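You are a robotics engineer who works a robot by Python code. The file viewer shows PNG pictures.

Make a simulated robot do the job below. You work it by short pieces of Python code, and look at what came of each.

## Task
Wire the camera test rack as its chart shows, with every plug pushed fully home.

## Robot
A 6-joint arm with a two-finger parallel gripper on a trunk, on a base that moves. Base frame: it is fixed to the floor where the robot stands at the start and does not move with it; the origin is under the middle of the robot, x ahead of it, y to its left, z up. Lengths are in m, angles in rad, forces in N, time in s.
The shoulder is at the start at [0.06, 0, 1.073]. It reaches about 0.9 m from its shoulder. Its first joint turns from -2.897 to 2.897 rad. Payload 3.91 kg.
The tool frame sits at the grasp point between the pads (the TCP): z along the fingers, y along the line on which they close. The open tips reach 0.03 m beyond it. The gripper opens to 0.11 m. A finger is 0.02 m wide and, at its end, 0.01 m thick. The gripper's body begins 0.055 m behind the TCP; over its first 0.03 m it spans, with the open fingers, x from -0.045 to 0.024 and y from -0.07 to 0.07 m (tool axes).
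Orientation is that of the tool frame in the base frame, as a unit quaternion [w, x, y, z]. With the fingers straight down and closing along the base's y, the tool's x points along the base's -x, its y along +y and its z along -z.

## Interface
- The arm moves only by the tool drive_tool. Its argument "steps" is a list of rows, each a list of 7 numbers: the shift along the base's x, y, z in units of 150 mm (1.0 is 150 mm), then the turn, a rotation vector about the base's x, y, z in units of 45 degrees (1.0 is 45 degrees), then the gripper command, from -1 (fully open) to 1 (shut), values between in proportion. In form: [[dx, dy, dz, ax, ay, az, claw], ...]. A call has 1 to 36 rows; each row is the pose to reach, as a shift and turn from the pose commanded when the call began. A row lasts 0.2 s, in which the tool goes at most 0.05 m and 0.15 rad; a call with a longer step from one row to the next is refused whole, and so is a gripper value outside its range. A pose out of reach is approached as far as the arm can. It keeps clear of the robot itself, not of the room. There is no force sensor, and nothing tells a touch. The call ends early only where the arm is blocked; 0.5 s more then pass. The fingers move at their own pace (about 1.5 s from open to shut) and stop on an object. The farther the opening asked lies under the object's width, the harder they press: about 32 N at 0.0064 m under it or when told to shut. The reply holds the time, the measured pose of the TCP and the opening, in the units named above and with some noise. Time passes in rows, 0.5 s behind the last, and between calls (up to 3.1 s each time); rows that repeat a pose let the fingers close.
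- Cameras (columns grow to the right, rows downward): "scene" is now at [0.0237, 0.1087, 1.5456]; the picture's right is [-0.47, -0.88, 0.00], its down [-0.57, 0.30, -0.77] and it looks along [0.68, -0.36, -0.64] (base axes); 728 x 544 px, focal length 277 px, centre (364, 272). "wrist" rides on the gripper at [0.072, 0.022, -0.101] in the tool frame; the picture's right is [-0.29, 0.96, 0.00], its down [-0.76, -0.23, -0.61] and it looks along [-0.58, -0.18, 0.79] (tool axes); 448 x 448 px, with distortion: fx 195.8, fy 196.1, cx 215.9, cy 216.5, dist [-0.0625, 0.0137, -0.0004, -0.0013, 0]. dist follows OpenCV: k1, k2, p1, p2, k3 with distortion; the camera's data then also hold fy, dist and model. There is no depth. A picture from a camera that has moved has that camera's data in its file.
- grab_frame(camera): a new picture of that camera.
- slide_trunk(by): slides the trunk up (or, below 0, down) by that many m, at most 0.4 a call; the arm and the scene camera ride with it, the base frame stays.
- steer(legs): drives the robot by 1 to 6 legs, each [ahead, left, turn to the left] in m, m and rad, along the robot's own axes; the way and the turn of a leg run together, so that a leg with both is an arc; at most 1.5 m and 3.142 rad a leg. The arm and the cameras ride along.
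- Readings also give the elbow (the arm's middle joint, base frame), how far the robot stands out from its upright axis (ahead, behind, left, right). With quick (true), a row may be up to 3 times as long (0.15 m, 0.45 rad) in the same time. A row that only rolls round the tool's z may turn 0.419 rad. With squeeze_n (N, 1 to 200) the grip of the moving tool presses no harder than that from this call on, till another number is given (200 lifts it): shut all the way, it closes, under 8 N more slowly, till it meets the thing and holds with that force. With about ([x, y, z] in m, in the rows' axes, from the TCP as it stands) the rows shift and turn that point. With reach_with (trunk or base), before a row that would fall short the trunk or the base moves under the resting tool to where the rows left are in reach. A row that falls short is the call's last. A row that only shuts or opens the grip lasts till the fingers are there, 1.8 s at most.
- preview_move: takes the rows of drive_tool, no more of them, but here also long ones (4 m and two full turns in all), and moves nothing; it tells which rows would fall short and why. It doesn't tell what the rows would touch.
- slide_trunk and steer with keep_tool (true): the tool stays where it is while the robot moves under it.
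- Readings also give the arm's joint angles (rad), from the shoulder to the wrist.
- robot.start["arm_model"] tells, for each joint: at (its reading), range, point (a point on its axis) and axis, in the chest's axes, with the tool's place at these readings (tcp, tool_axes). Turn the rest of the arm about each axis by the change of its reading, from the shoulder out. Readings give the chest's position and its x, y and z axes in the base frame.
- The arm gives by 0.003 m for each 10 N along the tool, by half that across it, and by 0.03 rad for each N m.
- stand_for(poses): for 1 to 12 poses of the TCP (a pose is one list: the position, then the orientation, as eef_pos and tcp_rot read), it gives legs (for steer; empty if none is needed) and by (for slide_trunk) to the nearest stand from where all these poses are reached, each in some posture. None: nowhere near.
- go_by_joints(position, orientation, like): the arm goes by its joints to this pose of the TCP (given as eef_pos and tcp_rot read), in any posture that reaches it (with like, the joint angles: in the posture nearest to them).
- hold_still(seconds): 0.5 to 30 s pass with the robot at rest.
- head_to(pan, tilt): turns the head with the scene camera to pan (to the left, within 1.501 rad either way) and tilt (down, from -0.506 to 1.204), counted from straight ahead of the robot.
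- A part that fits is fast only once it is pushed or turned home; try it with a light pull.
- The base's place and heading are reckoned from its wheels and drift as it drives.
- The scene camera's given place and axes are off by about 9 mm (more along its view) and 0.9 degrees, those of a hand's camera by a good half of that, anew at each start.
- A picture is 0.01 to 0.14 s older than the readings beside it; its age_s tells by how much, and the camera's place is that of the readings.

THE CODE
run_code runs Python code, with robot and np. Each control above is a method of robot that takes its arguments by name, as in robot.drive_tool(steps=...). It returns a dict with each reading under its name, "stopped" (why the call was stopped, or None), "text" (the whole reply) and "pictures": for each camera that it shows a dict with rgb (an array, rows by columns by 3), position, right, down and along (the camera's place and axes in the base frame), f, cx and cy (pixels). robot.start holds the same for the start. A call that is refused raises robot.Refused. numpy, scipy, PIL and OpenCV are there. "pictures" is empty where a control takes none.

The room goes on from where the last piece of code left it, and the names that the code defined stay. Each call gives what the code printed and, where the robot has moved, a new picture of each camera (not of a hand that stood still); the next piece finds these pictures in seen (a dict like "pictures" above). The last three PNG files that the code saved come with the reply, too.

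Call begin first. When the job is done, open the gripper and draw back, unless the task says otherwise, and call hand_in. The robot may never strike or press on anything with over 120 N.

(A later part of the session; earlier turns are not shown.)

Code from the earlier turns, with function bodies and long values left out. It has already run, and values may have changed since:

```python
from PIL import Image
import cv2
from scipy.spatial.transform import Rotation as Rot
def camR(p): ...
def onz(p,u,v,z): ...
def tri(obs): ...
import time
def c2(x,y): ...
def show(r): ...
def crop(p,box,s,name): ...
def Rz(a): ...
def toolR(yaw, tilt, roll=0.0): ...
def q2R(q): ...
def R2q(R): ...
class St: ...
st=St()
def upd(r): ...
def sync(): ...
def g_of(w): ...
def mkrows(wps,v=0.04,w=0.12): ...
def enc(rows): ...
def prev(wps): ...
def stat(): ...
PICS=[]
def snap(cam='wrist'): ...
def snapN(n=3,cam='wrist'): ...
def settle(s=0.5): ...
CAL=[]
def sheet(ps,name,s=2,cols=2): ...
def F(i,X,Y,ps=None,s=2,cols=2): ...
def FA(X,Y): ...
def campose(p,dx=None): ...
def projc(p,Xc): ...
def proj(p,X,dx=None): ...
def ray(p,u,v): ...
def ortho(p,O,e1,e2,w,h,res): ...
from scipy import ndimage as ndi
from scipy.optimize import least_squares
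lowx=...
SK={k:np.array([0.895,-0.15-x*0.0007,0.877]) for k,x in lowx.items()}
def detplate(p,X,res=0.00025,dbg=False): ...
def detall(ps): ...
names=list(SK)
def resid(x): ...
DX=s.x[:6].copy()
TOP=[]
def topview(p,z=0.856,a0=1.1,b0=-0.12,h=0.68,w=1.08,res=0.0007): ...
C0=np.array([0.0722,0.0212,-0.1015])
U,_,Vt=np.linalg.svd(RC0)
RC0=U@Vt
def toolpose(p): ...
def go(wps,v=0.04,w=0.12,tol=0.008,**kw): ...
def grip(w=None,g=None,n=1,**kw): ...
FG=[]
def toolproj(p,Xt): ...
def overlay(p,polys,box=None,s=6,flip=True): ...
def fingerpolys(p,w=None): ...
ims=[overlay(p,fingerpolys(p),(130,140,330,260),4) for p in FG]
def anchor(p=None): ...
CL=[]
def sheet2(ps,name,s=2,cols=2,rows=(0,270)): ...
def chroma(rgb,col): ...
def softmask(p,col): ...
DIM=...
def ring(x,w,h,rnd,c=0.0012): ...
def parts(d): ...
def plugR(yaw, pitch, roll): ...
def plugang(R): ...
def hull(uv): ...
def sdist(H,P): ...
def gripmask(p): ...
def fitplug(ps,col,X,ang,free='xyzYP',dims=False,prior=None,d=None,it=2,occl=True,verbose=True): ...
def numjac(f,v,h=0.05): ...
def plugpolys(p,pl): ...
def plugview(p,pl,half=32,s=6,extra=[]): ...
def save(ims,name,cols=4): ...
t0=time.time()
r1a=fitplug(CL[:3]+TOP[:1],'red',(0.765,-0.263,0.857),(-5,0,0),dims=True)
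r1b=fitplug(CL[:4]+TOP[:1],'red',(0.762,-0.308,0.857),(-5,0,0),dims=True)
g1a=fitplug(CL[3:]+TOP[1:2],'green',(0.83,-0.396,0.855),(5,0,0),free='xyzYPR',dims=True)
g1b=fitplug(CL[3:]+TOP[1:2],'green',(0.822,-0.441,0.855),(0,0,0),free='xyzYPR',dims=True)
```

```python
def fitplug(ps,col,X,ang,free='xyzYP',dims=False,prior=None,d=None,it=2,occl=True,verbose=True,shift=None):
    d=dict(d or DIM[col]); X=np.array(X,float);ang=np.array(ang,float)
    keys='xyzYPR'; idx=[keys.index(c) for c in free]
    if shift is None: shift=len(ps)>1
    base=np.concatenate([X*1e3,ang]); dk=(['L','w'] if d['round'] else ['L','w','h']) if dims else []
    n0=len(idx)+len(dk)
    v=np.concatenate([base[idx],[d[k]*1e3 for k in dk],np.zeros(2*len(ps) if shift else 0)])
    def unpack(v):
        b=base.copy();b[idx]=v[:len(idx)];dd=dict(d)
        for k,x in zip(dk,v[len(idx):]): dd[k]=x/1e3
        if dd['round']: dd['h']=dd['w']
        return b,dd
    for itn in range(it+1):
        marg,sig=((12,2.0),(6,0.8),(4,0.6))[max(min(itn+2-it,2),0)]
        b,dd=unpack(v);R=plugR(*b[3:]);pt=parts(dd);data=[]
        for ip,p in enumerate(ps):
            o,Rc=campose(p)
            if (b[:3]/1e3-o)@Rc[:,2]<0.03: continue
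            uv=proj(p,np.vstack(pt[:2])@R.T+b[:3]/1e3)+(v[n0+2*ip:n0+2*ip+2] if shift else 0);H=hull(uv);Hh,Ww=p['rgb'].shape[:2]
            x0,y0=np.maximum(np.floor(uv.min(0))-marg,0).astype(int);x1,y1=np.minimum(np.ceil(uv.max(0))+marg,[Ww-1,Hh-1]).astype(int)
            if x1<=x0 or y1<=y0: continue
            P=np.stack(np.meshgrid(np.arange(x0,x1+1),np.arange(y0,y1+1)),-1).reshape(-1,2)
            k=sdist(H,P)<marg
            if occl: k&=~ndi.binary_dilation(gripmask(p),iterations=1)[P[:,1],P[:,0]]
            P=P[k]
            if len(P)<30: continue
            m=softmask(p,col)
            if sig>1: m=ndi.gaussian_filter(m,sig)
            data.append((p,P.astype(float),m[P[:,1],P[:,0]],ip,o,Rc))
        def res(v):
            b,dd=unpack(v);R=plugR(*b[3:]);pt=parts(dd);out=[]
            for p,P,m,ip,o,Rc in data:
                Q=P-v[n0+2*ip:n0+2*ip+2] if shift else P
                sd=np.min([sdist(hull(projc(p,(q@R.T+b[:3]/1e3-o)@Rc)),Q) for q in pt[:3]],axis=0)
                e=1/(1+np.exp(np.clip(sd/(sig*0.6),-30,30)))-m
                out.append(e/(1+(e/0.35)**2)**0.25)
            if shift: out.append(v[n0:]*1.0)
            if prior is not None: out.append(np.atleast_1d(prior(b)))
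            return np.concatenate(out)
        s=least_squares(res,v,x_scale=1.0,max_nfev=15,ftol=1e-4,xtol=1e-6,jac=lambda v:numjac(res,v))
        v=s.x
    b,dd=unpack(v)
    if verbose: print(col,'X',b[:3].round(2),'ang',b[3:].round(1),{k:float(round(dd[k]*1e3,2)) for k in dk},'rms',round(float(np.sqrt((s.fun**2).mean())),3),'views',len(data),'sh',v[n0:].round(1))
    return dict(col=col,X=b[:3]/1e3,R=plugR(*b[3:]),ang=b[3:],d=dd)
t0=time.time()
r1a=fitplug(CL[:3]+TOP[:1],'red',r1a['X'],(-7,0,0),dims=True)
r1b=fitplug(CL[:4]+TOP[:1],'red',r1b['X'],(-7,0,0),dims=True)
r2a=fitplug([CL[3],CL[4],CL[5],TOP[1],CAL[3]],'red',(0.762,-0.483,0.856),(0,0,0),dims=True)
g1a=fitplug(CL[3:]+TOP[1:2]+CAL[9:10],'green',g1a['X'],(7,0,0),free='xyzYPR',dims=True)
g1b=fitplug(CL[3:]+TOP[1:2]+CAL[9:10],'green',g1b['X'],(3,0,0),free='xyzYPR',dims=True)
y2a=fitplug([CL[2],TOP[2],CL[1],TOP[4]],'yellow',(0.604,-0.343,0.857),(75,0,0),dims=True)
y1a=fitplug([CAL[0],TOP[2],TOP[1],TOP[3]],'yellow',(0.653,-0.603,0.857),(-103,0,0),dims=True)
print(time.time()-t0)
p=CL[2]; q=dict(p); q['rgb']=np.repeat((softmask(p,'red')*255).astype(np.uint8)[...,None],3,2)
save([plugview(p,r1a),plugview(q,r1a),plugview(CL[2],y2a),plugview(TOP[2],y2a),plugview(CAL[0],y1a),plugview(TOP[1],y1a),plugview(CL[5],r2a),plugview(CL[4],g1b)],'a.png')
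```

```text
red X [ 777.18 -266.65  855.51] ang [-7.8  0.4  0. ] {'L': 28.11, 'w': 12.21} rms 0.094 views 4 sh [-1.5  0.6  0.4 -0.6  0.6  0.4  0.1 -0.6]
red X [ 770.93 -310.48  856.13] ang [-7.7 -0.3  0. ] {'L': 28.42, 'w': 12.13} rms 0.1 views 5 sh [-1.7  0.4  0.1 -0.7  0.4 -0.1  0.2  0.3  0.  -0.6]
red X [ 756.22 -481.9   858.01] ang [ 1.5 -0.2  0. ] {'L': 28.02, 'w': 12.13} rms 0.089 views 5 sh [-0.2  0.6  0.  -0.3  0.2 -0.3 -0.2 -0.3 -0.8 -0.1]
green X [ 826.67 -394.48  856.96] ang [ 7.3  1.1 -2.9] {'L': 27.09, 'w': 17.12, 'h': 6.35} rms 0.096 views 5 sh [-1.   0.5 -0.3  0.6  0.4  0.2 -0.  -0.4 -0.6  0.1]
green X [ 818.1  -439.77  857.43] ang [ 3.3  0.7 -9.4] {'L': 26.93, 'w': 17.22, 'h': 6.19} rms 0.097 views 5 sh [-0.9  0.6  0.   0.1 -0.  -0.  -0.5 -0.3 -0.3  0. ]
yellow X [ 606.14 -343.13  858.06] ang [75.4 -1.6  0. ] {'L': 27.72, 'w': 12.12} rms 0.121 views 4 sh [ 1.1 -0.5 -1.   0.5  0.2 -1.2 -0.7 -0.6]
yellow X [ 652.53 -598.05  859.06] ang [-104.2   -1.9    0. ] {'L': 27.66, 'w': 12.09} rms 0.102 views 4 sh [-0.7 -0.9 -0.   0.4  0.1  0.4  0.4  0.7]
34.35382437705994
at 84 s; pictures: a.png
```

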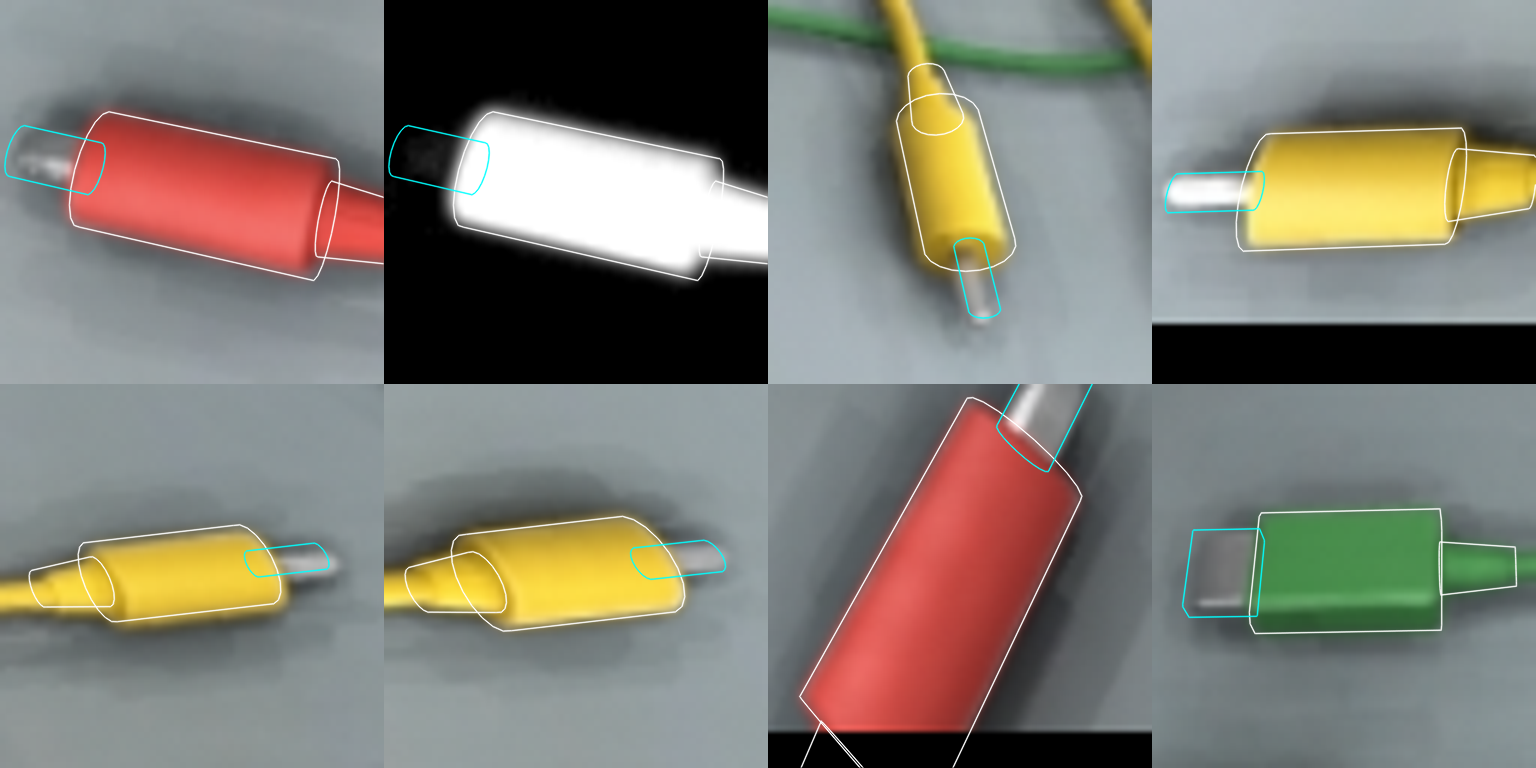

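```python
DIM['red'].update(L=.0281,w=.0121,h=.0121,tl=.0095);DIM['yellow'].update(L=.0278,w=.0121,h=.0121,tl=.013,tw=.0035,th=.0035);DIM['green'].update(L=.0268,w=.0169,h=.0085,tl=.009)
CORN=np.array([0.01,0,0.03])
R30=toolR(0,30)
def corner(p): tp,tR=toolpose(p); return tp+tR@CORN
go([((0.78,-0.33,0.95),toolR(0,20),g_of(0.03)),(np.array([0.80,-0.215,0.875])-R30@CORN,R30)]);settle();anchor()
go([(np.array([0.80,-0.215,0.857])-R30@CORN,R30)],v=0.01);settle()
PR=[]
for z in np.arange(0.856,0.8479,-0.001):
    go([(np.array([0.80,-0.215,z])-R30@CORN,R30)]);p=snap();PR.append(p);c=corner(p);print(round(z,4),c,round((c[2]-z)*1e3,2),st.q)
    if len(PR)>2 and (c[2]-z)-(corner(PR[1])[2]-0.855)>0.0013: break
```

```text
0.856 [ 0.8002 -0.2148  0.8534] -2.56 [-0.555  0.815  0.     1.234 -0.44   0.681  0.841]
0.855 [ 0.8017 -0.2142  0.8529] -2.06 [-0.555  0.819  0.     1.232 -0.44   0.679  0.841]
0.854 [ 0.8021 -0.2149  0.8514] -2.6 [-0.555  0.82   0.     1.234 -0.442  0.677  0.845]
0.853 [ 0.8007 -0.215   0.8513] -1.69 [-0.555  0.82   0.     1.236 -0.443  0.674  0.846]
0.852 [ 0.8003 -0.2153  0.8509] -1.11 [-0.555  0.822  0.     1.237 -0.445  0.672  0.848]
0.851 [ 0.8003 -0.2153  0.8509] -0.1 [-0.555  0.822  0.     1.237 -0.445  0.672  0.848]
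at 92 s; pictures: scene, wrist
```

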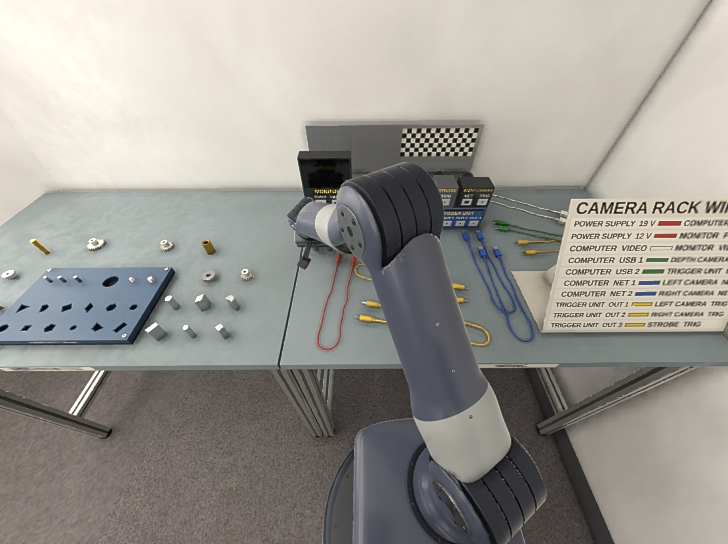

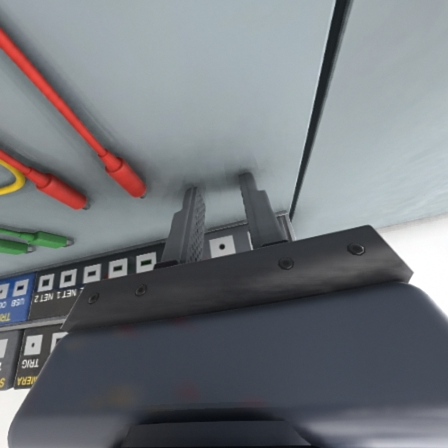

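```python
for z in [0.8502,0.8495,0.851,0.853,0.855,0.857,0.859,0.861]:
    go([(np.array([0.80,-0.215,z])-R30@CORN,R30)]);p=snap();PR.append(p);c=corner(p);print(round(z,4),c,round((c[2]-z)*1e3,2),st.q)
# true image motion of the socket plate
ref=cv2.cvtColor(PR[0]['rgb'],cv2.COLOR_RGB2GRAY).astype(np.float32)
for p in PR:
    g=cv2.cvtColor(p['rgb'],cv2.COLOR_RGB2GRAY).astype(np.float32)
    Wm=np.eye(2,3,dtype=np.float32);Wm[:,2]=[60,262]
    _,Wm=cv2.findTransformECC(ref[262:290,60:140].copy()[:,:],g,Wm,cv2.MOTION_TRANSLATION,(3,100,1e-6),None,1)
    print((Wm[:,2]-[60,262]).round(2),(proj(p,SK['CU1'])-proj(PR[0],SK['CU1'])).round(2))
```

```text
0.8502 [ 0.8003 -0.2152  0.8509] 0.73 [-0.555  0.822  0.     1.237 -0.445  0.668  0.85 ]
0.8495 [ 0.8008 -0.2146  0.8489] -0.57 [-0.555  0.822  0.     1.239 -0.447  0.667  0.853]
0.851 [ 0.8007 -0.2147  0.8489] -2.14 [-0.555  0.82   0.     1.239 -0.447  0.668  0.852]
0.853 [ 0.8001 -0.2146  0.8514] -1.55 [-0.555  0.82   0.     1.236 -0.442  0.674  0.845]
0.855 [ 0.8004 -0.2156  0.8545] -0.45 [-0.555  0.815  0.     1.236 -0.44   0.677  0.843]
0.857 [ 0.8007 -0.2143  0.8565] -0.46 [-0.555  0.812  0.     1.236 -0.438  0.681  0.84 ]
0.859 [ 0.8009 -0.2142  0.8581] -0.94 [-0.555  0.81   0.     1.232 -0.436  0.686  0.838]
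0.861 [ 0.8006 -0.2149  0.8588] -2.16 [-0.555  0.808  0.     1.229 -0.431  0.691  0.833]
[0. 0.] [0. 0.]
[-0.5  0.9] [-1.15  0.28]
[-0.37  1.62] [-0.73  1.36]
[-0.21  2.53] [-0.2   1.44]
[-0.05  3.27] [0.19 2.05]
[-0.09  3.25] [0.16 2.03]
[-0.14  3.31] [0.11 2.04]
[0.02 3.39] [-0.55  3.62]
[0.17 3.33] [-0.4   3.64]
[-0.06  1.98] [-0.3  1.5]
[0.35 0.44] [ 0.34 -1.03]
[ 0.53 -1.11] [-0.37 -2.1 ]
[ 0.42 -2.4 ] [-0.53 -3.29]
[ 0.26 -3.92] [ 0.08 -4.11]
at 96 s; pictures: scene, wrist
```

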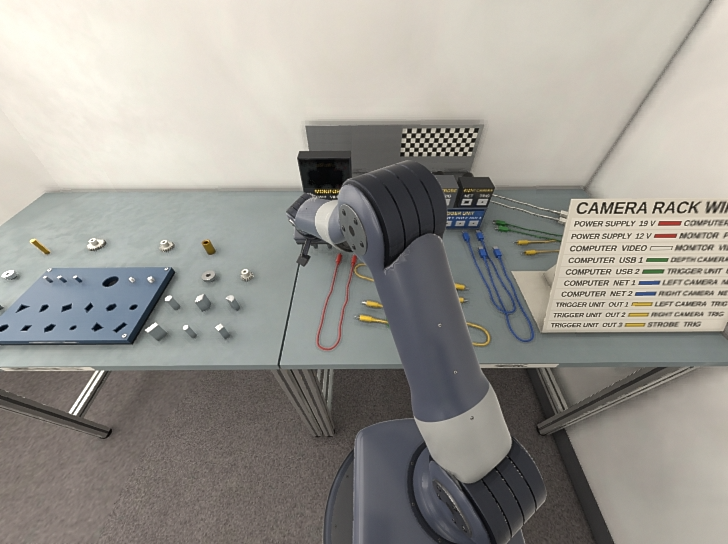

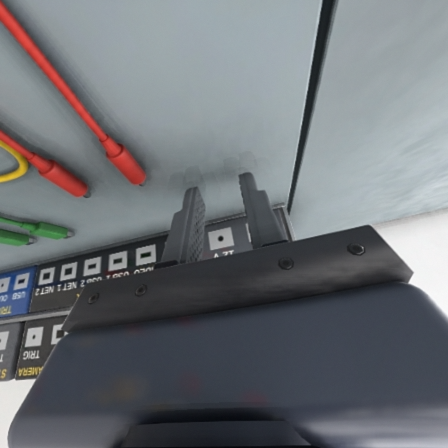

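```python
ZT=0.850
def blend(p,al,off=np.zeros(3),offr=np.zeros(3)):
    tp,tR=toolpose(p); cp=p['cp']+off; cR=Rot.from_rotvec(offr).as_matrix()@p['cR']
    bp=tp*(1-al)+cp*al; bR=Rot.from_rotvec(al*Rot.from_matrix(cR@tR.T).as_rotvec()).as_matrix()@tR
    return withtool(p,bp,bR)
def withtool(p,bp,bR):
    q=dict(p);Rc=bR@RC0;q['position']=bp+bR@C0;q['right'],q['down'],q['along']=Rc.T;return q
off=np.mean([toolpose(p)[0]-p['cp'] for p in CAL],0);offr=np.mean([Rot.from_matrix(toolpose(p)[1]@p['cR'].T).as_rotvec() for p in CAL],0);print(off*1e3,np.degrees(offr))
D0=detall(CAL)
for al in(0,0.3,0.6,1.0):
    B={p['id']:blend(p,al,off,offr) for p in CAL}
    D=[(B[d[0]['id']],)+d[1:] for d in D0]
    x0=np.concatenate([DX]+[SK[k] for k in names])
    s=least_squares(resid,x0,x_scale=1e-3)
    r_=resid(s.x).reshape(-1,2);print(al,'rms',np.sqrt((r_**2).mean()),np.degrees(s.x[:3]),s.x[3:6]*1e3,s.x[6:].reshape(-1,3).mean(0))
# free per-view poses: what is the floor, and how do the true poses relate to commanded / read ones
def pnp(p,det,wt=(0.003,0.01)):
    tp,tR=toolpose(p)
    def f(x):
        q=withtool(p,tp+x[:3],Rot.from_rotvec(x[3:]).as_matrix()@tR)
        return np.concatenate([(proj(q,np.array([SK[k] for k,uv in det]))-np.array([uv for k,uv in det])).ravel()/0.12,x[:3]/wt[0],x[3:]/wt[1]])
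    s=least_squares(f,np.zeros(6),x_scale=1e-3,loss='soft_l1',f_scale=2); x=s.x
    return tp+x[:3],Rot.from_rotvec(x[3:]).as_matrix()@tR,np.sqrt((s.fun[:-6]**2).mean())*0.12
for p in CAL:
    bp,bR,e=pnp(p,[(d[1],d[2]) for d in D0 if d[0] is p]);tp,tR=toolpose(p)
    print(round(e,2),'true-read',((bp-tp)*1e3).round(1),np.degrees(Rot.from_matrix(bR@tR.T).as_rotvec()).round(2),'true-cmd',((bp-p['cp'])*1e3).round(1),np.degrees(Rot.from_matrix(bR@p['cR'].T).as_rotvec()).round(2))
```

```text
[ 0.0861 -1.3362  0.2634] [ 0.1118 -0.0171 -0.1309]
0 rms 0.3384093685384676 [-0.3762 -0.0102  0.3384] [-3.8813 -0.6918 -3.8683] [ 0.8939 -0.4513  0.9092]
0.3 rms 0.22762934456696005 [-0.3512  0.09    0.3813] [-3.8307 -0.2293 -3.4277] [ 0.8943 -0.451   0.9096]
0.6 rms 0.2061058614935726 [-0.3267  0.1912  0.4245] [-3.7869  0.2392 -3.0005] [ 0.8946 -0.4506  0.9099]
1.0 rms 0.33678658295700165 [-0.2948  0.3277  0.4824] [-3.7391  0.8726 -2.4514] [ 0.895  -0.4502  0.9105]
0.07 true-read [1.6 0.1 0.5] [ 0.01  0.23 -0.08] true-cmd [ 0.4 -1.1  0.8] [ 0.09  0.28 -0.18]
0.07 true-read [ 1.  -0.1  0.5] [-0.05  0.14  0.07] true-cmd [ 0.5 -0.8  0.4] [0.19 0.21 0.06]
0.09 true-read [ 0.2 -0.1  0.7] [-0.11  0.22 -0.05] true-cmd [ 1.1 -2.1  1. ] [ 0.18  0.29 -0.05]
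0.09 true-read [-0.8  1.   0.1] [-0.21  0.04  0.05] true-cmd [-1.2 -1.3 -0. ] [ 0.23 -0.   -0.26]
0.06 true-read [-0.8 -0.3  0.2] [-0.09  0.16  0.08] true-cmd [ 1.3 -1.5  1.5] [ 0.13  0.05 -0.13]
0.07 true-read [1.1 0.2 0.9] [-0.03  0.3  -0.09] true-cmd [ 0.9 -0.4  0.8] [ 0.13  0.35 -0.08]
0.08 true-read [ 0.8 -0.6 -0. ] [ 0.09 -0.01  0.16] true-cmd [ 0.4 -1.8  0.5] [ 0.08  0.12 -0.2 ]
0.12 true-read [-1.1  0.1  1. ] [-0.03  0.2   0.1 ] true-cmd [ 0.6 -0.3 -0.4] [ 0.09 -0.1  -0.22]
0.1 true-read [ 0.3  0.3 -0.3] [-0.11  0.23 -0.07] true-cmd [ 1.  -0.9 -0.2] [-0.07  0.31 -0.05]
0.09 true-read [-0.3  0.   0.8] [0.07 0.33 0.04] true-cmd [ 0.5 -2.2  0.8] [-0.03  0.42 -0.02]
0.1 true-read [ 1.5 -0.3  1.5] [-0.04  0.73 -0.02] true-cmd [ 0.1 -1.2  2.9] [ 0.01  0.81 -0.04]
0.07 true-read [ 0.9  0.2 -0.4] [0.12 0.17 0.09] true-cmd [-0.2 -2.   0.5] [-0.06 -0.2  -0.11]
at 96 s; pictures: none, as the robot has not moved
```

```python
PW,PH=0.014,0.011
def samp(img,uv): return cv2.remap(img,uv[...,0].astype(np.float32),uv[...,1].astype(np.float32),cv2.INTER_LINEAR)
def edgeobs(p,rng=0.0028,mask=None):
    pts=[];nrm=[];ks=[]
    for k,S in SK.items():
        for sg in(-1,1):
            for t in np.linspace(-0.008,0.008,7): pts.append([0,sg*PW,t]);nrm.append([0,sg,0]);ks.append(k)
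            for t in np.linspace(-0.011,0.011,9): pts.append([0,t,sg*PH]);nrm.append([0,0,sg]);ks.append(k)
    loc=np.array(pts,float);nrm=np.array(nrm,float);ks=np.array(ks);pts=loc+np.array([SK[k] for k in ks])
    o,Rc=campose(p);Xc=(pts-o)@Rc
    ss=np.linspace(-rng,rng,29);uv=proj(p,pts[:,None]+ss[None,:,None]*nrm[:,None])
    ok=(Xc[:,2]>0.04)&(np.abs(Xc[:,0])<1.4*Xc[:,2])&(np.abs(Xc[:,1])<1.4*Xc[:,2])&(uv.min((1,2))>2)&(uv.max((1,2))<445)
    uv=np.clip(uv,0,447)
    gm=ndi.binary_dilation(gripmask(p),iterations=2)
    if mask is not None: gm=gm|mask
    ok&=samp(gm.astype(np.float32),uv).max(1)<0.1
    a=p['rgb'].astype(np.float32);g=samp(a.mean(2),uv);sat=samp(a.max(2)-a.min(2),uv)
    rg=samp(np.maximum(a[...,0],a[...,1])-a[...,2],uv)
    # pixel scale across the edge
    tan=np.cross(nrm,[1,0,0]);du=(proj(p,pts+1e-3*nrm)-proj(p,pts));dt=(proj(p,pts+1e-3*tan)-proj(p,pts));dt/=np.linalg.norm(dt,axis=1)[:,None]+1e-9
    n2=np.stack([dt[:,1],-dt[:,0]],1);sc=(du*n2).sum(1);n2*=np.sign(sc)[:,None];sc=np.abs(sc)
    ok&=sc>0.55
    out=[]
    for i in np.nonzero(ok)[0]:
        gr=-np.gradient(ndi.gaussian_filter1d(g[i],1.5));j=int(np.argmax(gr))
        if j<4 or j>24: continue
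        w=int(np.clip(round(1.6/sc[i]/(ss[1]-ss[0])/1e3),4,12));j0=max(j-w,0);j1=min(j+w,28)
        hi,lo=g[i,j0],g[i,j1]
        if hi-lo<30 or sat[i,j0]>32 or rg[i].max()>25: continue
        w=min(j-j0,j1-j);seg=gr[j-w:j+w+1].clip(0)**2;s0=(seg*ss[j-w:j+w+1]).sum()/seg.sum()
        out.append((i,s0))
    if not out: return None
    ii=np.array([a for a,b in out]);s0=np.array([b for a,b in out])
    return dict(k=ks[ii],loc=loc[ii],uv=proj(p,pts[ii]+s0[:,None]*nrm[ii]),n=n2[ii])
def eres(q,E,dx=None,SKK=None,bias=0.0):
    SKK=SKK or SK
    return ((E['uv']-proj(q,E['loc']+np.array([SKK[k] for k in E['k']]),dx))*E['n']).sum(1)-bias
def locate(p,sp=0.0007,sr=0.002,iters=2,mask=None,verbose=False):
    tp,tR=toolpose(p);x=np.zeros(7);q=p
    for it in range(iters):
        E=edgeobs(q,mask=mask)
        if E is None or len(E['k'])<15: print('few edges');return p
        def f(x):
            q=withtool(p,tp+x[:3]*1e-3,Rot.from_rotvec(x[3:6]*1e-2).as_matrix()@tR)
            e=eres(q,E,bias=x[6]); e=e/(1+(e/(0.6 if it==0 else 0.3))**2)**0.35
            return np.concatenate([e/0.3,x[:3]*1e-3/sp,x[3:6]*1e-2/sr,[x[6]/0.2]])
        x=least_squares(f,x).x;q=withtool(p,tp+x[:3]*1e-3,Rot.from_rotvec(x[3:6]*1e-2).as_matrix()@tR)
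    e=eres(q,E,bias=x[6]);q['E']=E;q['nloc']=len(e);q['eloc']=np.median(np.abs(e));q['dloc']=x
    if verbose: print('loc n',len(e),'med',q['eloc'].round(2),'d',x[:3].round(2),np.degrees(x[3:6]*1e-2).round(2),'bias',x[6].round(2))
    return q
CB=[blend(p,0.5,off,offr) for p in CAL]
ES=[locate(p,0.002,0.005,verbose=True)['E'] for p in CB]
TB=[toolpose(p) for p in CB]
def unpackBA(x):
    dx=np.concatenate([x[:3]*1e-2,x[3:6]*1e-3]);S={k:np.array([x[6]+x[9]*(x[11+i]/1e3+0.44),x[11+i],x[7] if k in lowx else x[8]])/1e3 for i,k in enumerate(names)}
    return dx,S
def fBA(x):
    dx,S=unpackBA(x);out=[]
    for i,(p,E,(tp,tR)) in enumerate(zip(CB,ES,TB)):
        y=x[31+6*i:37+6*i];q=withtool(p,tp+y[:3]*1e-3,Rot.from_rotvec(y[3:]*1e-2).as_matrix()@tR)
        e=eres(q,E,dx,S,x[10]);out+=[e/(1+(e/0.4)**2)**0.3/0.3,y[:3]/0.5,y[3:]*1e-2/0.0016]
    return np.concatenate(out)
x0=np.concatenate([DX[:3]*100,DX[3:]*1e3,[893.9,877.7,956.6,0,0],[SK[k][1]*1e3 for k in names],np.zeros(72)])
s=least_squares(fBA,x0,max_nfev=12);dxn,Sn=unpackBA(s.x)
print(np.degrees(dxn[:3]),dxn[3:]*1e3,s.x[6:11],s.x[11:31].round(2),s.x[31:].reshape(-1,6).std(0))
```

```text
loc n 142 med 0.05 d [1.05 0.14 0.56] [ 0.02  0.34 -0.07] bias 0.15
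loc n 267 med 0.07 d [-0.17  0.42 -0.48] [-0.   -0.24  0.08] bias 0.15
loc n 419 med 0.06 d [ 0.34 -0.41  0.49] [-0.02  0.12  0.02] bias 0.14
loc n 199 med 0.1 d [-0.78 -0.19 -0.42] [ 0.02 -0.03  0.19] bias 0.09
loc n 403 med 0.07 d [ 0.09 -0.22  0.4 ] [-0.03 -0.03  0.04] bias 0.16
loc n 340 med 0.1 d [0.94 0.23 0.37] [0.04 0.16 0.07] bias 0.13
loc n 243 med 0.07 d [ 0.25 -0.63 -0.5 ] [ 0.02 -0.21  0.07] bias 0.16
loc n 313 med 0.1 d [-0.22  0.52  0.08] [-0.01  0.03  0.02] bias 0.12
loc n 364 med 0.08 d [ 0.34  0.17 -0.28] [-0.1   0.21  0.09] bias 0.14
loc n 493 med 0.08 d [ 0.08 -0.42  0.45] [-0.03  0.23  0.08] bias 0.15
loc n 345 med 0.07 d [ 0.42 -0.12  1.54] [-0.06  0.42  0.09] bias 0.16
loc n 194 med 0.07 d [ 0.42 -0.28 -0.24] [-0.01 -0.07  0.1 ] bias 0.16
[-0.2884 -0.0062  0.2439] [-2.6835  0.1169 -2.9795] [894.2748 878.1577 957.0113  -1.216    0.1282] [-191.74 -237.66 -294.51 -336.52 -378.54 -420.25 -462.23 -504.3  -556.11 -598.09 -639.78 -681.84 -211.62 -257.53 -369.28 -463.12 -509.19 -573.97 -638.86
 -684.81] [0.3074 0.2898 0.3994 0.0862 0.0944 0.1093]
at 96 s; pictures: none, as the robot has not moved
```

```python
DX=dxn.copy();SK.update(Sn)
for p in PICS: p.pop('gm',None)
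HIST=[]
def look(n=2,free=True,loc=True,verbose=False):
    """picture with blended pose; keeps the running offset between my commanded pose and the readings"""
    p=snapN(n);tp,tR=toolpose(p)
    if free:
        e=np.concatenate([tp-st.cp,Rot.from_matrix(tR@st.cR.T).as_rotvec()])
        if not HIST or np.abs(HIST[-1]-e).max()>1e-4: HIST.append(e)
    m=np.mean(HIST[-12:],0) if HIST else np.zeros(6)
    q=blend(p,0.5 if free else 0.0,m[:3],m[3:]);q['off']=m
    if loc: q=locate(q,verbose=verbose)
    return q
def rebase():
    m=np.mean(HIST[-12:],0);st.cp=st.cp+m[:3];st.cR=Rot.from_rotvec(m[3:]).as_matrix()@st.cR
    for i in range(len(HIST)): HIST[i]=HIST[i]-m
for p in PR[:4]+PR[-4:]:
    tp,tR=toolpose(p);HIST.append(np.concatenate([tp-p['cp'],Rot.from_matrix(tR@p['cR'].T).as_rotvec()]))
print(np.mean(HIST,0));rebase()
def grasppose(pl,tilt=30,back=0.0215,clr=0.0007,pitch=None):
    yaw=pl['ang'][0];R=toolR(yaw,tilt);c=pl['X']-Rz(np.radians(yaw))[:,0]*back;c[2]=ZT+clr
    return c-R@CORN,R
gp,gR=grasppose(r1a)
go([(st.cp+[0,0,0.04],None),(gp+[0,0,0.04],gR),(gp+[0,0,0.018],gR)],v=0.03)
p=look(verbose=True)
pl=fitplug([p],'red',(*r1a['X'][:2],ZT+0.006),r1a['ang']*[1,0,0],free='xyY')
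pl2=fitplug([p],'red',pl['X'],pl['ang'],free='xyzYP',it=0)
save([overlay(p,fingerpolys(p)+plugpolys(p,pl),(160,110,290,250),7)],'a.png')
```

```text
[ 0.0008  0.0004 -0.0017 -0.0027 -0.0051 -0.0005]
loc n 80 med 0.04 d [ 0.23  0.08 -0.2 ] [0.13 0.02 0.02] bias 0.12
red X [ 779.37 -266.16  856.  ] ang [-7.7  0.   0. ] {} rms 0.096 views 1 sh []
red X [ 778.83 -266.04  856.25] ang [-7.8 -0.7  0. ] {} rms 0.096 views 1 sh []
at 98 s; pictures: scene, wrist, a.png
```

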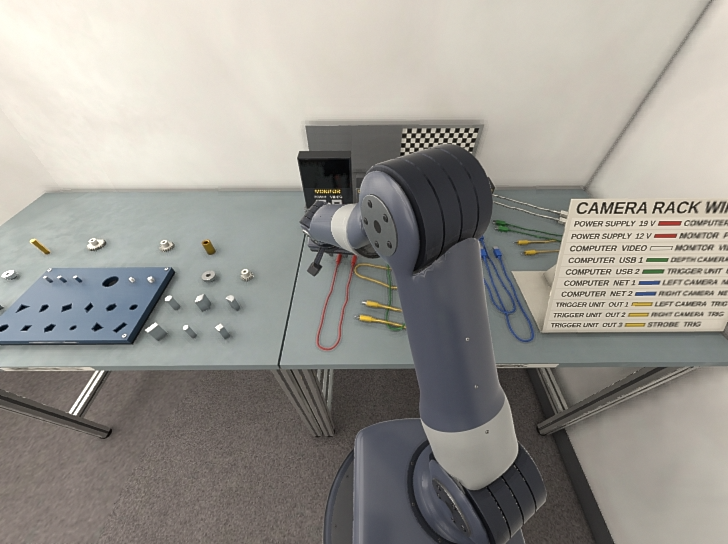

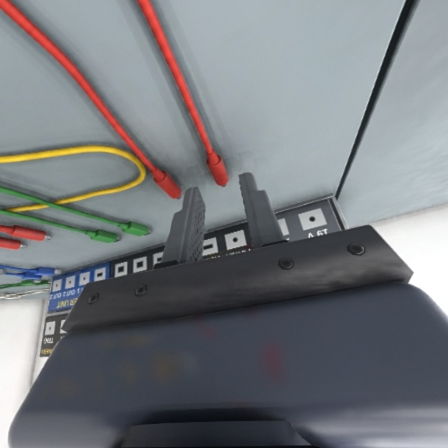

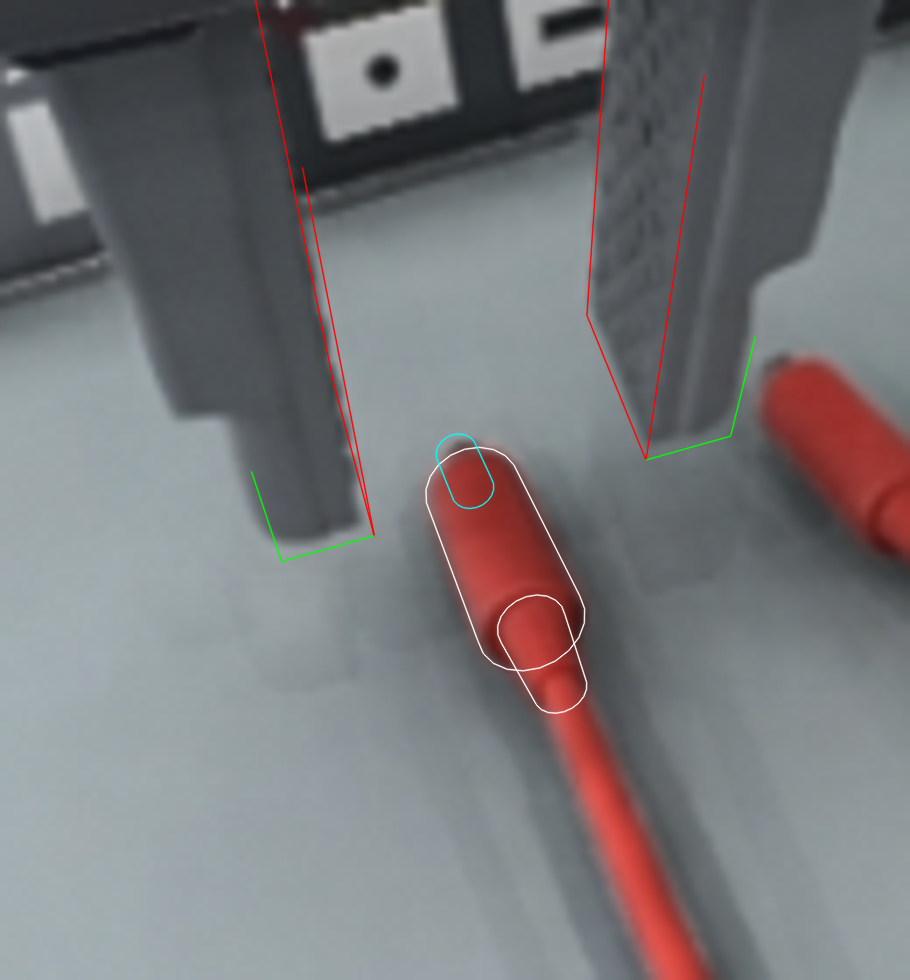

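```python
def canon(p):
    q=withtool(p,-R30@CORN,R30);q.pop('gm',None);return q   # finger corner at origin, tool in its standard tilt
gp,gR=grasppose(pl,clr=0.001)
go([(gp+[0,0,0.006],gR),(gp,gR)],v=0.006)
p0=look(verbose=True); a0=fitplug([canon(p0)],'red',(0.0215,0,0.005),(0,0,0),free='xyzYP')
grip(g=1.0);settle();print('open',st.open)
p1=look(free=False,verbose=True); a1=fitplug([canon(p1)],'red',(0.0215,0,0.005),(0,0,0),free='xyzYP')
go([(gp+[0,0,0.022],gR)],v=0.008);print('open',st.open)
p2=look(verbose=True); a2=fitplug([canon(p2)],'red',(0.0215,0,0.005),(0,0,0),free='xyzYP')
save([plugview(canon(p),a,30,9,fingerpolys(canon(p))) for p,a in((p0,a0),(p1,a1),(p2,a2))],'a.png')
```

```text
loc n 45 med 0.06 d [0.39 0.25 0.6 ] [ 0.03 -0.04  0.02] bias 0.12
red X [19.19  0.2   3.81] ang [-0.1 -0.6  0. ] {} rms 0.109 views 1 sh []
open 0.0106
loc n 35 med 0.05 d [ 0.09 -0.29  0.36] [-0.08 -0.02 -0.03] bias 0.13
red X [31.25 -0.06  0.35] ang [ 3.8 12.   0. ] {} rms 0.111 views 1 sh []
open 0.0106
loc n 87 med 0.04 d [ 0.36 -0.19  0.76] [ 0.   -0.06 -0.  ] bias 0.13
red X [31.78 -0.16 -0.17] ang [ 3.3 10.2  0. ] {} rms 0.094 views 1 sh []
at 101 s; pictures: scene, wrist, a.png
```

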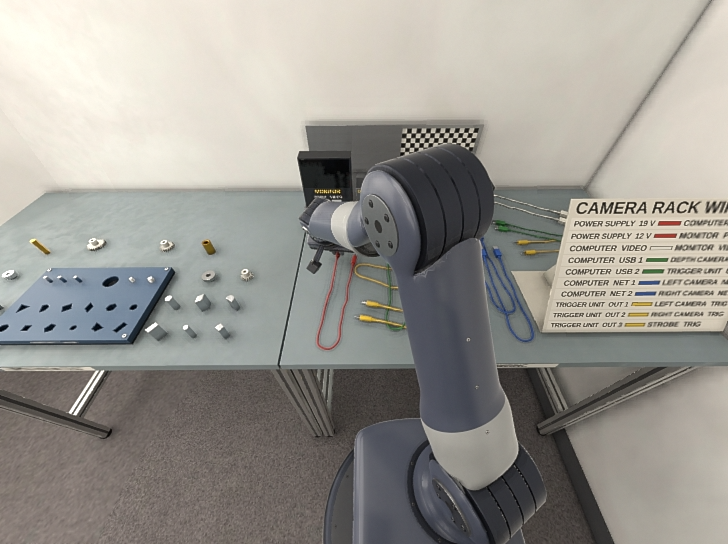

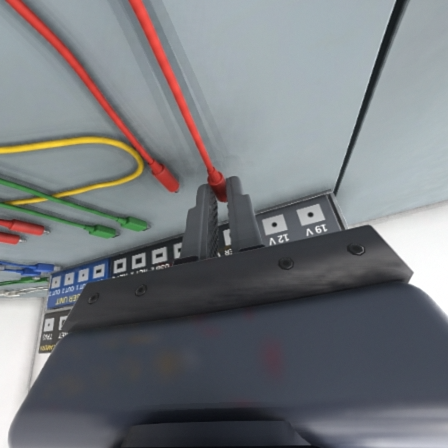

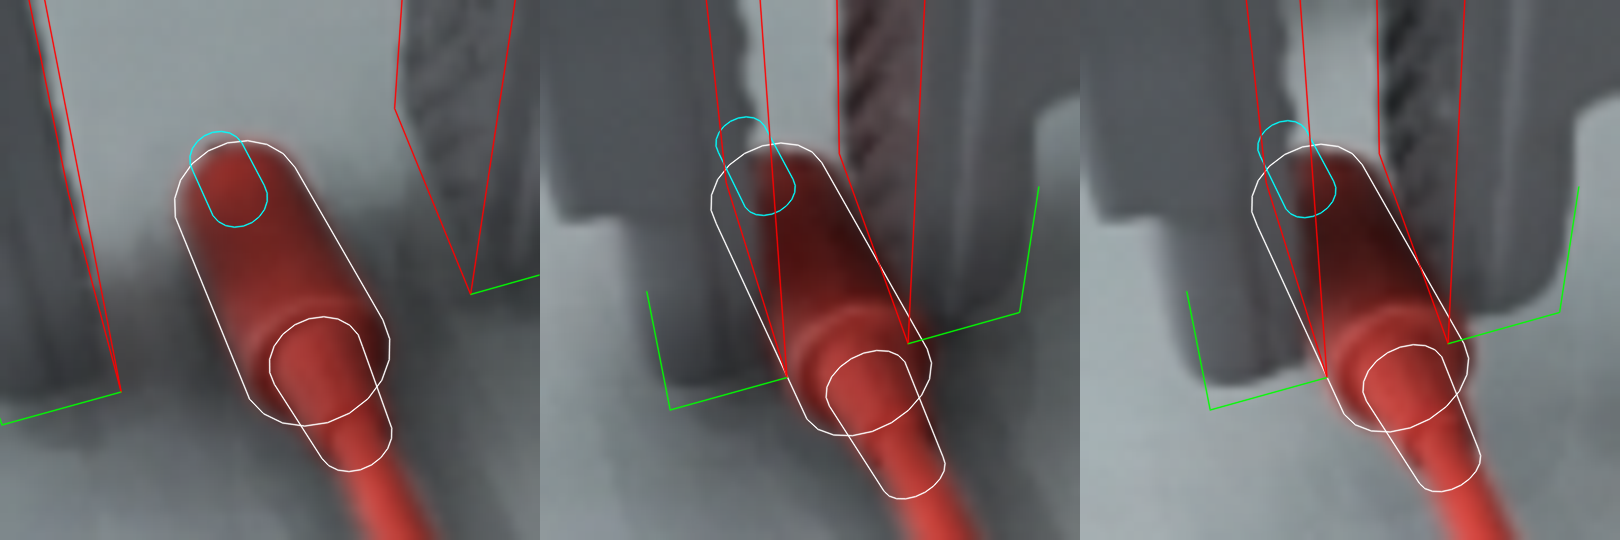

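```python
def dpose(p):
    tp,tR=toolpose(p);return ((tp+tR@CORN-p['cp']-p['cR']@CORN)*1e3).round(2),np.degrees(Rot.from_matrix(tR@p['cR'].T).as_rotvec()).round(2)
for q in (p,p0,p1,p2): print(dpose(q),dpose(PICS[q['id']]),q['off'])
w0=fitplug([p0],'red',pl['X'],pl['ang'],free='xyY')
w1=fitplug([p,p0],'red',pl['X'],pl['ang'],free='xyzYP')
mk=lambda q: softmask(q,'red')
ims=[overlay(q,[],(190,150,250,215),10) for q in (p0,p1,p2)]
save(ims,'a.png')
```

```text
(array([ 0.71, -0.66,  0.15]), array([0.21, 0.09, 0.05])) (array([ 0.87, -1.46,  0.64]), array([0.14, 0.14, 0.06])) [ 0.0001 -0.0002  0.0001  0.0003  0.0003  0.0001]
(array([ 1.18, -0.48,  1.6 ]), array([0.17, 0.05, 0.07])) (array([ 1.32, -1.22,  1.77]), array([0.24, 0.15, 0.08])) [ 0.0002 -0.0003  0.0002  0.0007  0.0005  0.0002]
(array([0.91, 0.1 , 0.96]), array([0.15, 0.21, 0.11])) (array([0.81, 0.43, 0.6 ]), array([0.23, 0.24, 0.13])) [ 0.0002 -0.0003  0.0002  0.0007  0.0005  0.0002]
(array([ 0.56, -1.04,  1.25]), array([0.1 , 0.02, 0.1 ])) (array([ 0.13, -1.34,  0.68]), array([0.14, 0.12, 0.17])) [ 0.0002 -0.0004  0.0003  0.0008  0.0007  0.0005]
red X [ 779.06 -266.31  856.  ] ang [-7.6  0.   0. ] {} rms 0.109 views 1 sh []
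red X [ 777.97 -265.65  856.59] ang [-7.6  0.   0. ] {} rms 0.106 views 2 sh [-0.1  0.3 -0.5  0.2]
at 101 s; pictures: a.png
```

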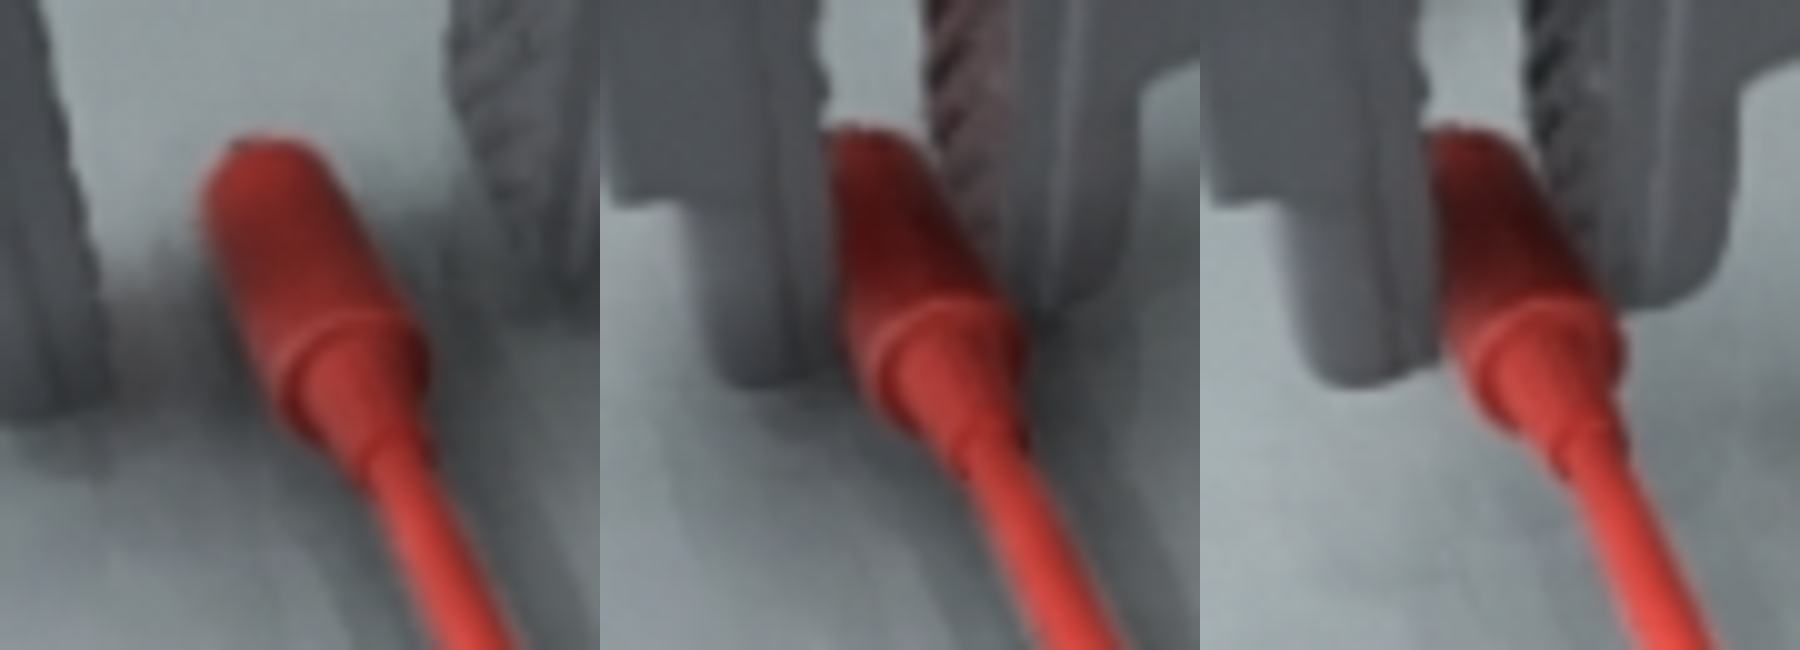

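```python
H=St()
def sethand(col,X,ang=(0,0,0),tilt=30):
    H.col=col;Rt=toolR(0,tilt);H.Xt=Rt.T@np.array(X)+CORN;H.Rt=Rt.T@plugR(*ang)
def held(p):
    tp,tR=toolpose(p);R=tR@H.Rt;return dict(col=H.col,X=tp+tR@H.Xt,R=R,ang=plugang(R),d=DIM[H.col])
def toolfor(X,Rp=np.eye(3)):
    tR=Rp@H.Rt.T;return np.array(X)-tR@H.Xt,tR
def handmask(p):
    m=np.zeros((448,448),np.uint8);pl=held(p)
    for q in parts(pl['d']): cv2.fillConvexPoly(m,np.round(hull(proj(p,q@pl['R'].T+pl['X']))).astype(np.int32),1)
    return ndi.binary_dilation(m>0,iterations=2)
def lookh(free=True,n=2):
    p=look(n=n,free=free,loc=False)
    return locate(p,sp=0.0007 if free else 0.0012,sr=0.002 if free else 0.003,mask=handmask(p))
def rep(p,k):
    pl=held(p);tip=pl['X']+pl['R'][:,0]*pl['d']['tl']
    return np.array([pl['X'][0]-SK[k][0],*(tip-SK[k])[1:]])*1e3,pl['ang']
def sockpoly(p,k): return [(proj(p,SK[k]+np.array([[0,a*PW,b*PH] for a,b in((1,1),(1,-1),(-1,-1),(-1,1),(1,1))])),(0,255,0)),(proj(p,SK[k]),(0,255,0))]
def align(k,gap=0.005,off=(0,0),n=3,tol=0.25):
    tl=DIM[H.col]['tl']
    for i in range(n):
        p=lookh();e,a=rep(p,k);d=np.array([-(tl+gap)*1e3,off[0],off[1]])-e
        print('align',e.round(2),a.round(2),'n',p.get('nloc'))
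        if (np.abs(d[1:]).max()<tol and abs(d[0])<1) or i==n-1: break
        go([(st.cp+d/1e3,None)])
    return p
sethand('red',(0.0193,-0.0001,0.0045))
k='19V'
tp,tR=toolfor(SK[k]-[0.035,0,0]);tp2,_=toolfor(SK[k]-[0.0155,0,0])
go([(tp,tR,None,0.02),(tp2,tR,None,0.008)])
p=align(k)
save([overlay(p,plugpolys(p,held(p))+sockpoly(p,k),(150,130,300,250),8)],'a.png')
```

```text
align [-14.47  -1.41   0.05] [-0.08  0.05  0.35] n 177
align [-14.84   0.42   1.15] [-0.06  0.11  0.35] n 179
align [-14.94   0.29  -0.3 ] [-0.09  0.12  0.33] n 177
at 104 s; pictures: scene, wrist, a.png
```

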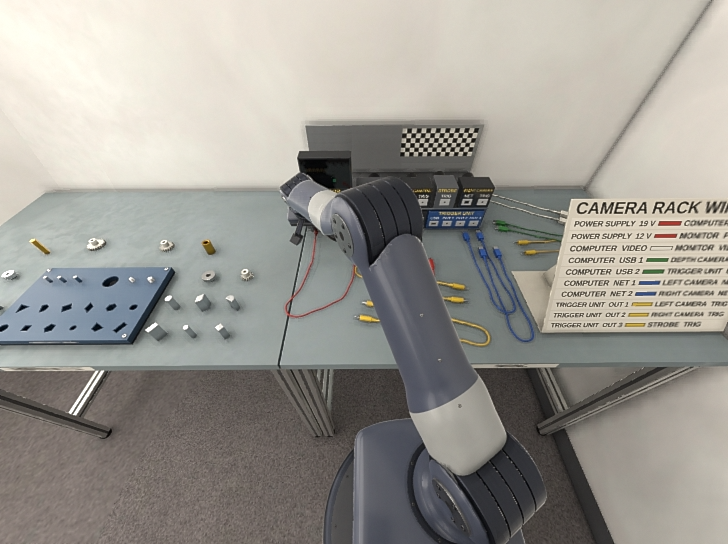

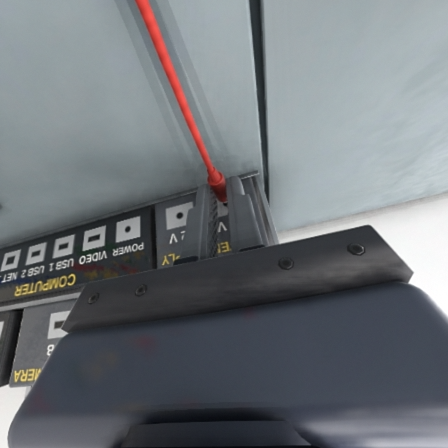

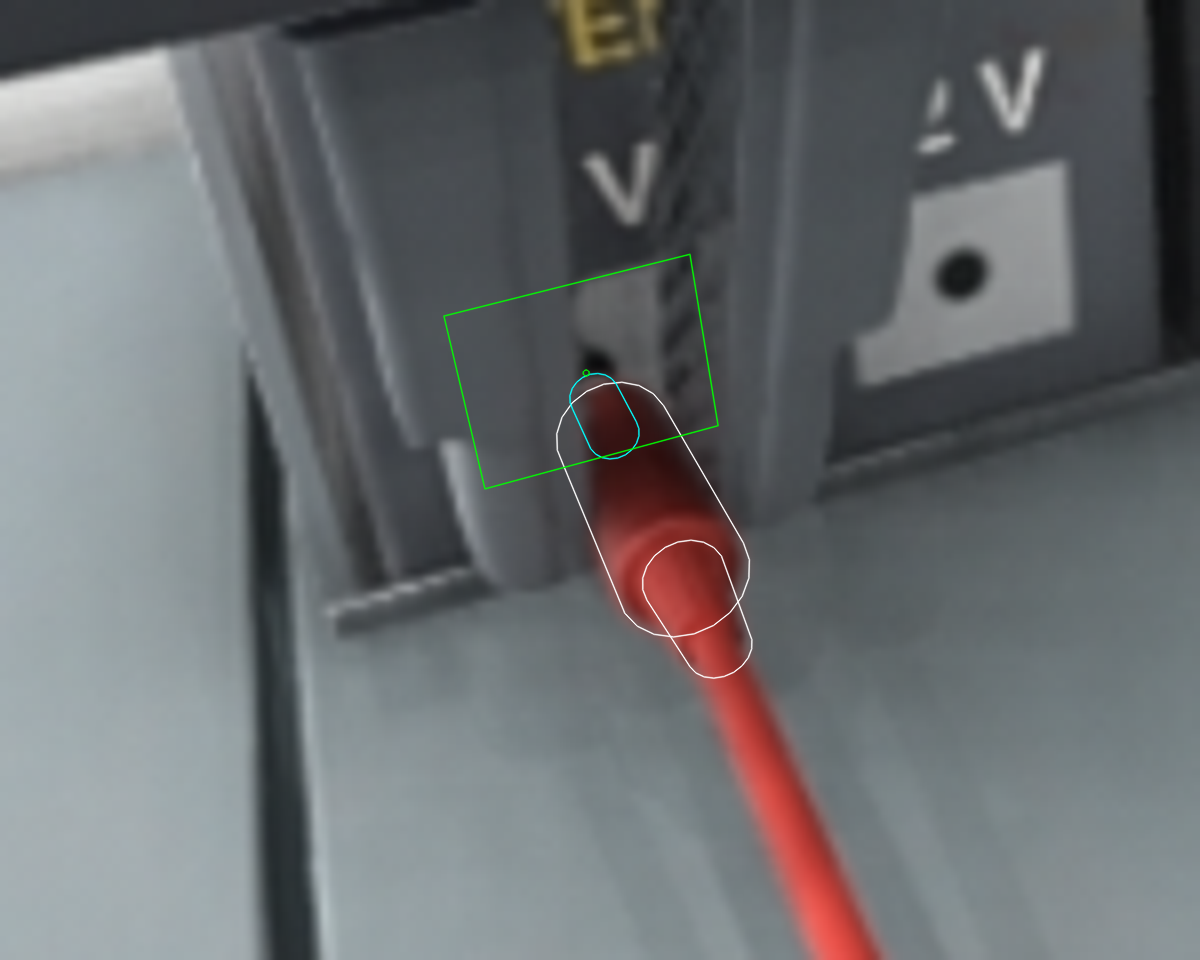

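```python
def plugshift(p,ref):
    # image shift of the held plug's rear part against a reference picture
    pl=held(ref);c=proj(ref,pl['X']-pl['R'][:,0]*(pl['d']['L']+0.001));x,y=np.round(c).astype(int);h=11
    a=chroma(ref['rgb'],H.col);b=chroma(p['rgb'],H.col)
    Wm=np.array([[1,0,x-h],[0,1,y-h]],np.float32)
    try: _,Wm=cv2.findTransformECC(a[y-h:y+h,x-h:x+h].copy(),b,Wm,cv2.MOTION_TRANSLATION,(3,100,1e-5),None,3)
    except cv2.error: return np.array([np.nan]*2)
    return Wm[:,2]-[x-h,y-h]
def push(k,p0,steps,lagmax=3.0,pr=True):
    e0,_=rep(p0,k);c0=st.cp.copy();out=[]
    for x in steps:
        go([(c0+[(x-e0[0])/1e3,0,0],None)],v=0.003)
        p=lookh(free=False);e,a=rep(p,k);out.append(p)
        if pr: print('cmd',x,'is',e.round(2),'lag',round(x-e[0],2),a.round(1),'slip',plugshift(p,p0).round(2),'open',st.open)
        if x-e[0]>lagmax: break
    return out
P0=p
o=push(k,p,[-12,-10,-8,-6,-4,-2,0,1.5],lagmax=2.6)
p=o[-1];save([overlay(p,plugpolys(p,held(p))+sockpoly(p,k),(170,140,270,240),7)],'a.png')
```

```text
cmd -12 is [-11.4   0.   -0.7] lag -0.6 [-0.1  0.2  0.3] slip [-0.12 -0.15] open 0.0106
cmd -10 is [-9.52  0.83 -0.93] lag -0.48 [-0.1  0.1  0.4] slip [-0.12 -0.17] open 0.0106
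cmd -8 is [-7.94  0.67 -1.14] lag -0.06 [-0.1  0.2  0.3] slip [-0.15 -0.11] open 0.0106
cmd -6 is [-6.8  -0.15 -1.26] lag 0.8 [-0.2  0.1  0.3] slip [ 0.02 -0.19] open 0.0105
cmd -4 is [-5.48 -0.21 -1.23] lag 1.48 [-0.1 -0.2  0.3] slip [-0.03 -0.24] open 0.0105
cmd -2 is [-4.65 -0.25 -1.23] lag 2.65 [-0.1 -0.1  0.3] slip [ 0.19 -0.2 ] open 0.0107
at 107 s; pictures: scene, wrist, a.png
```

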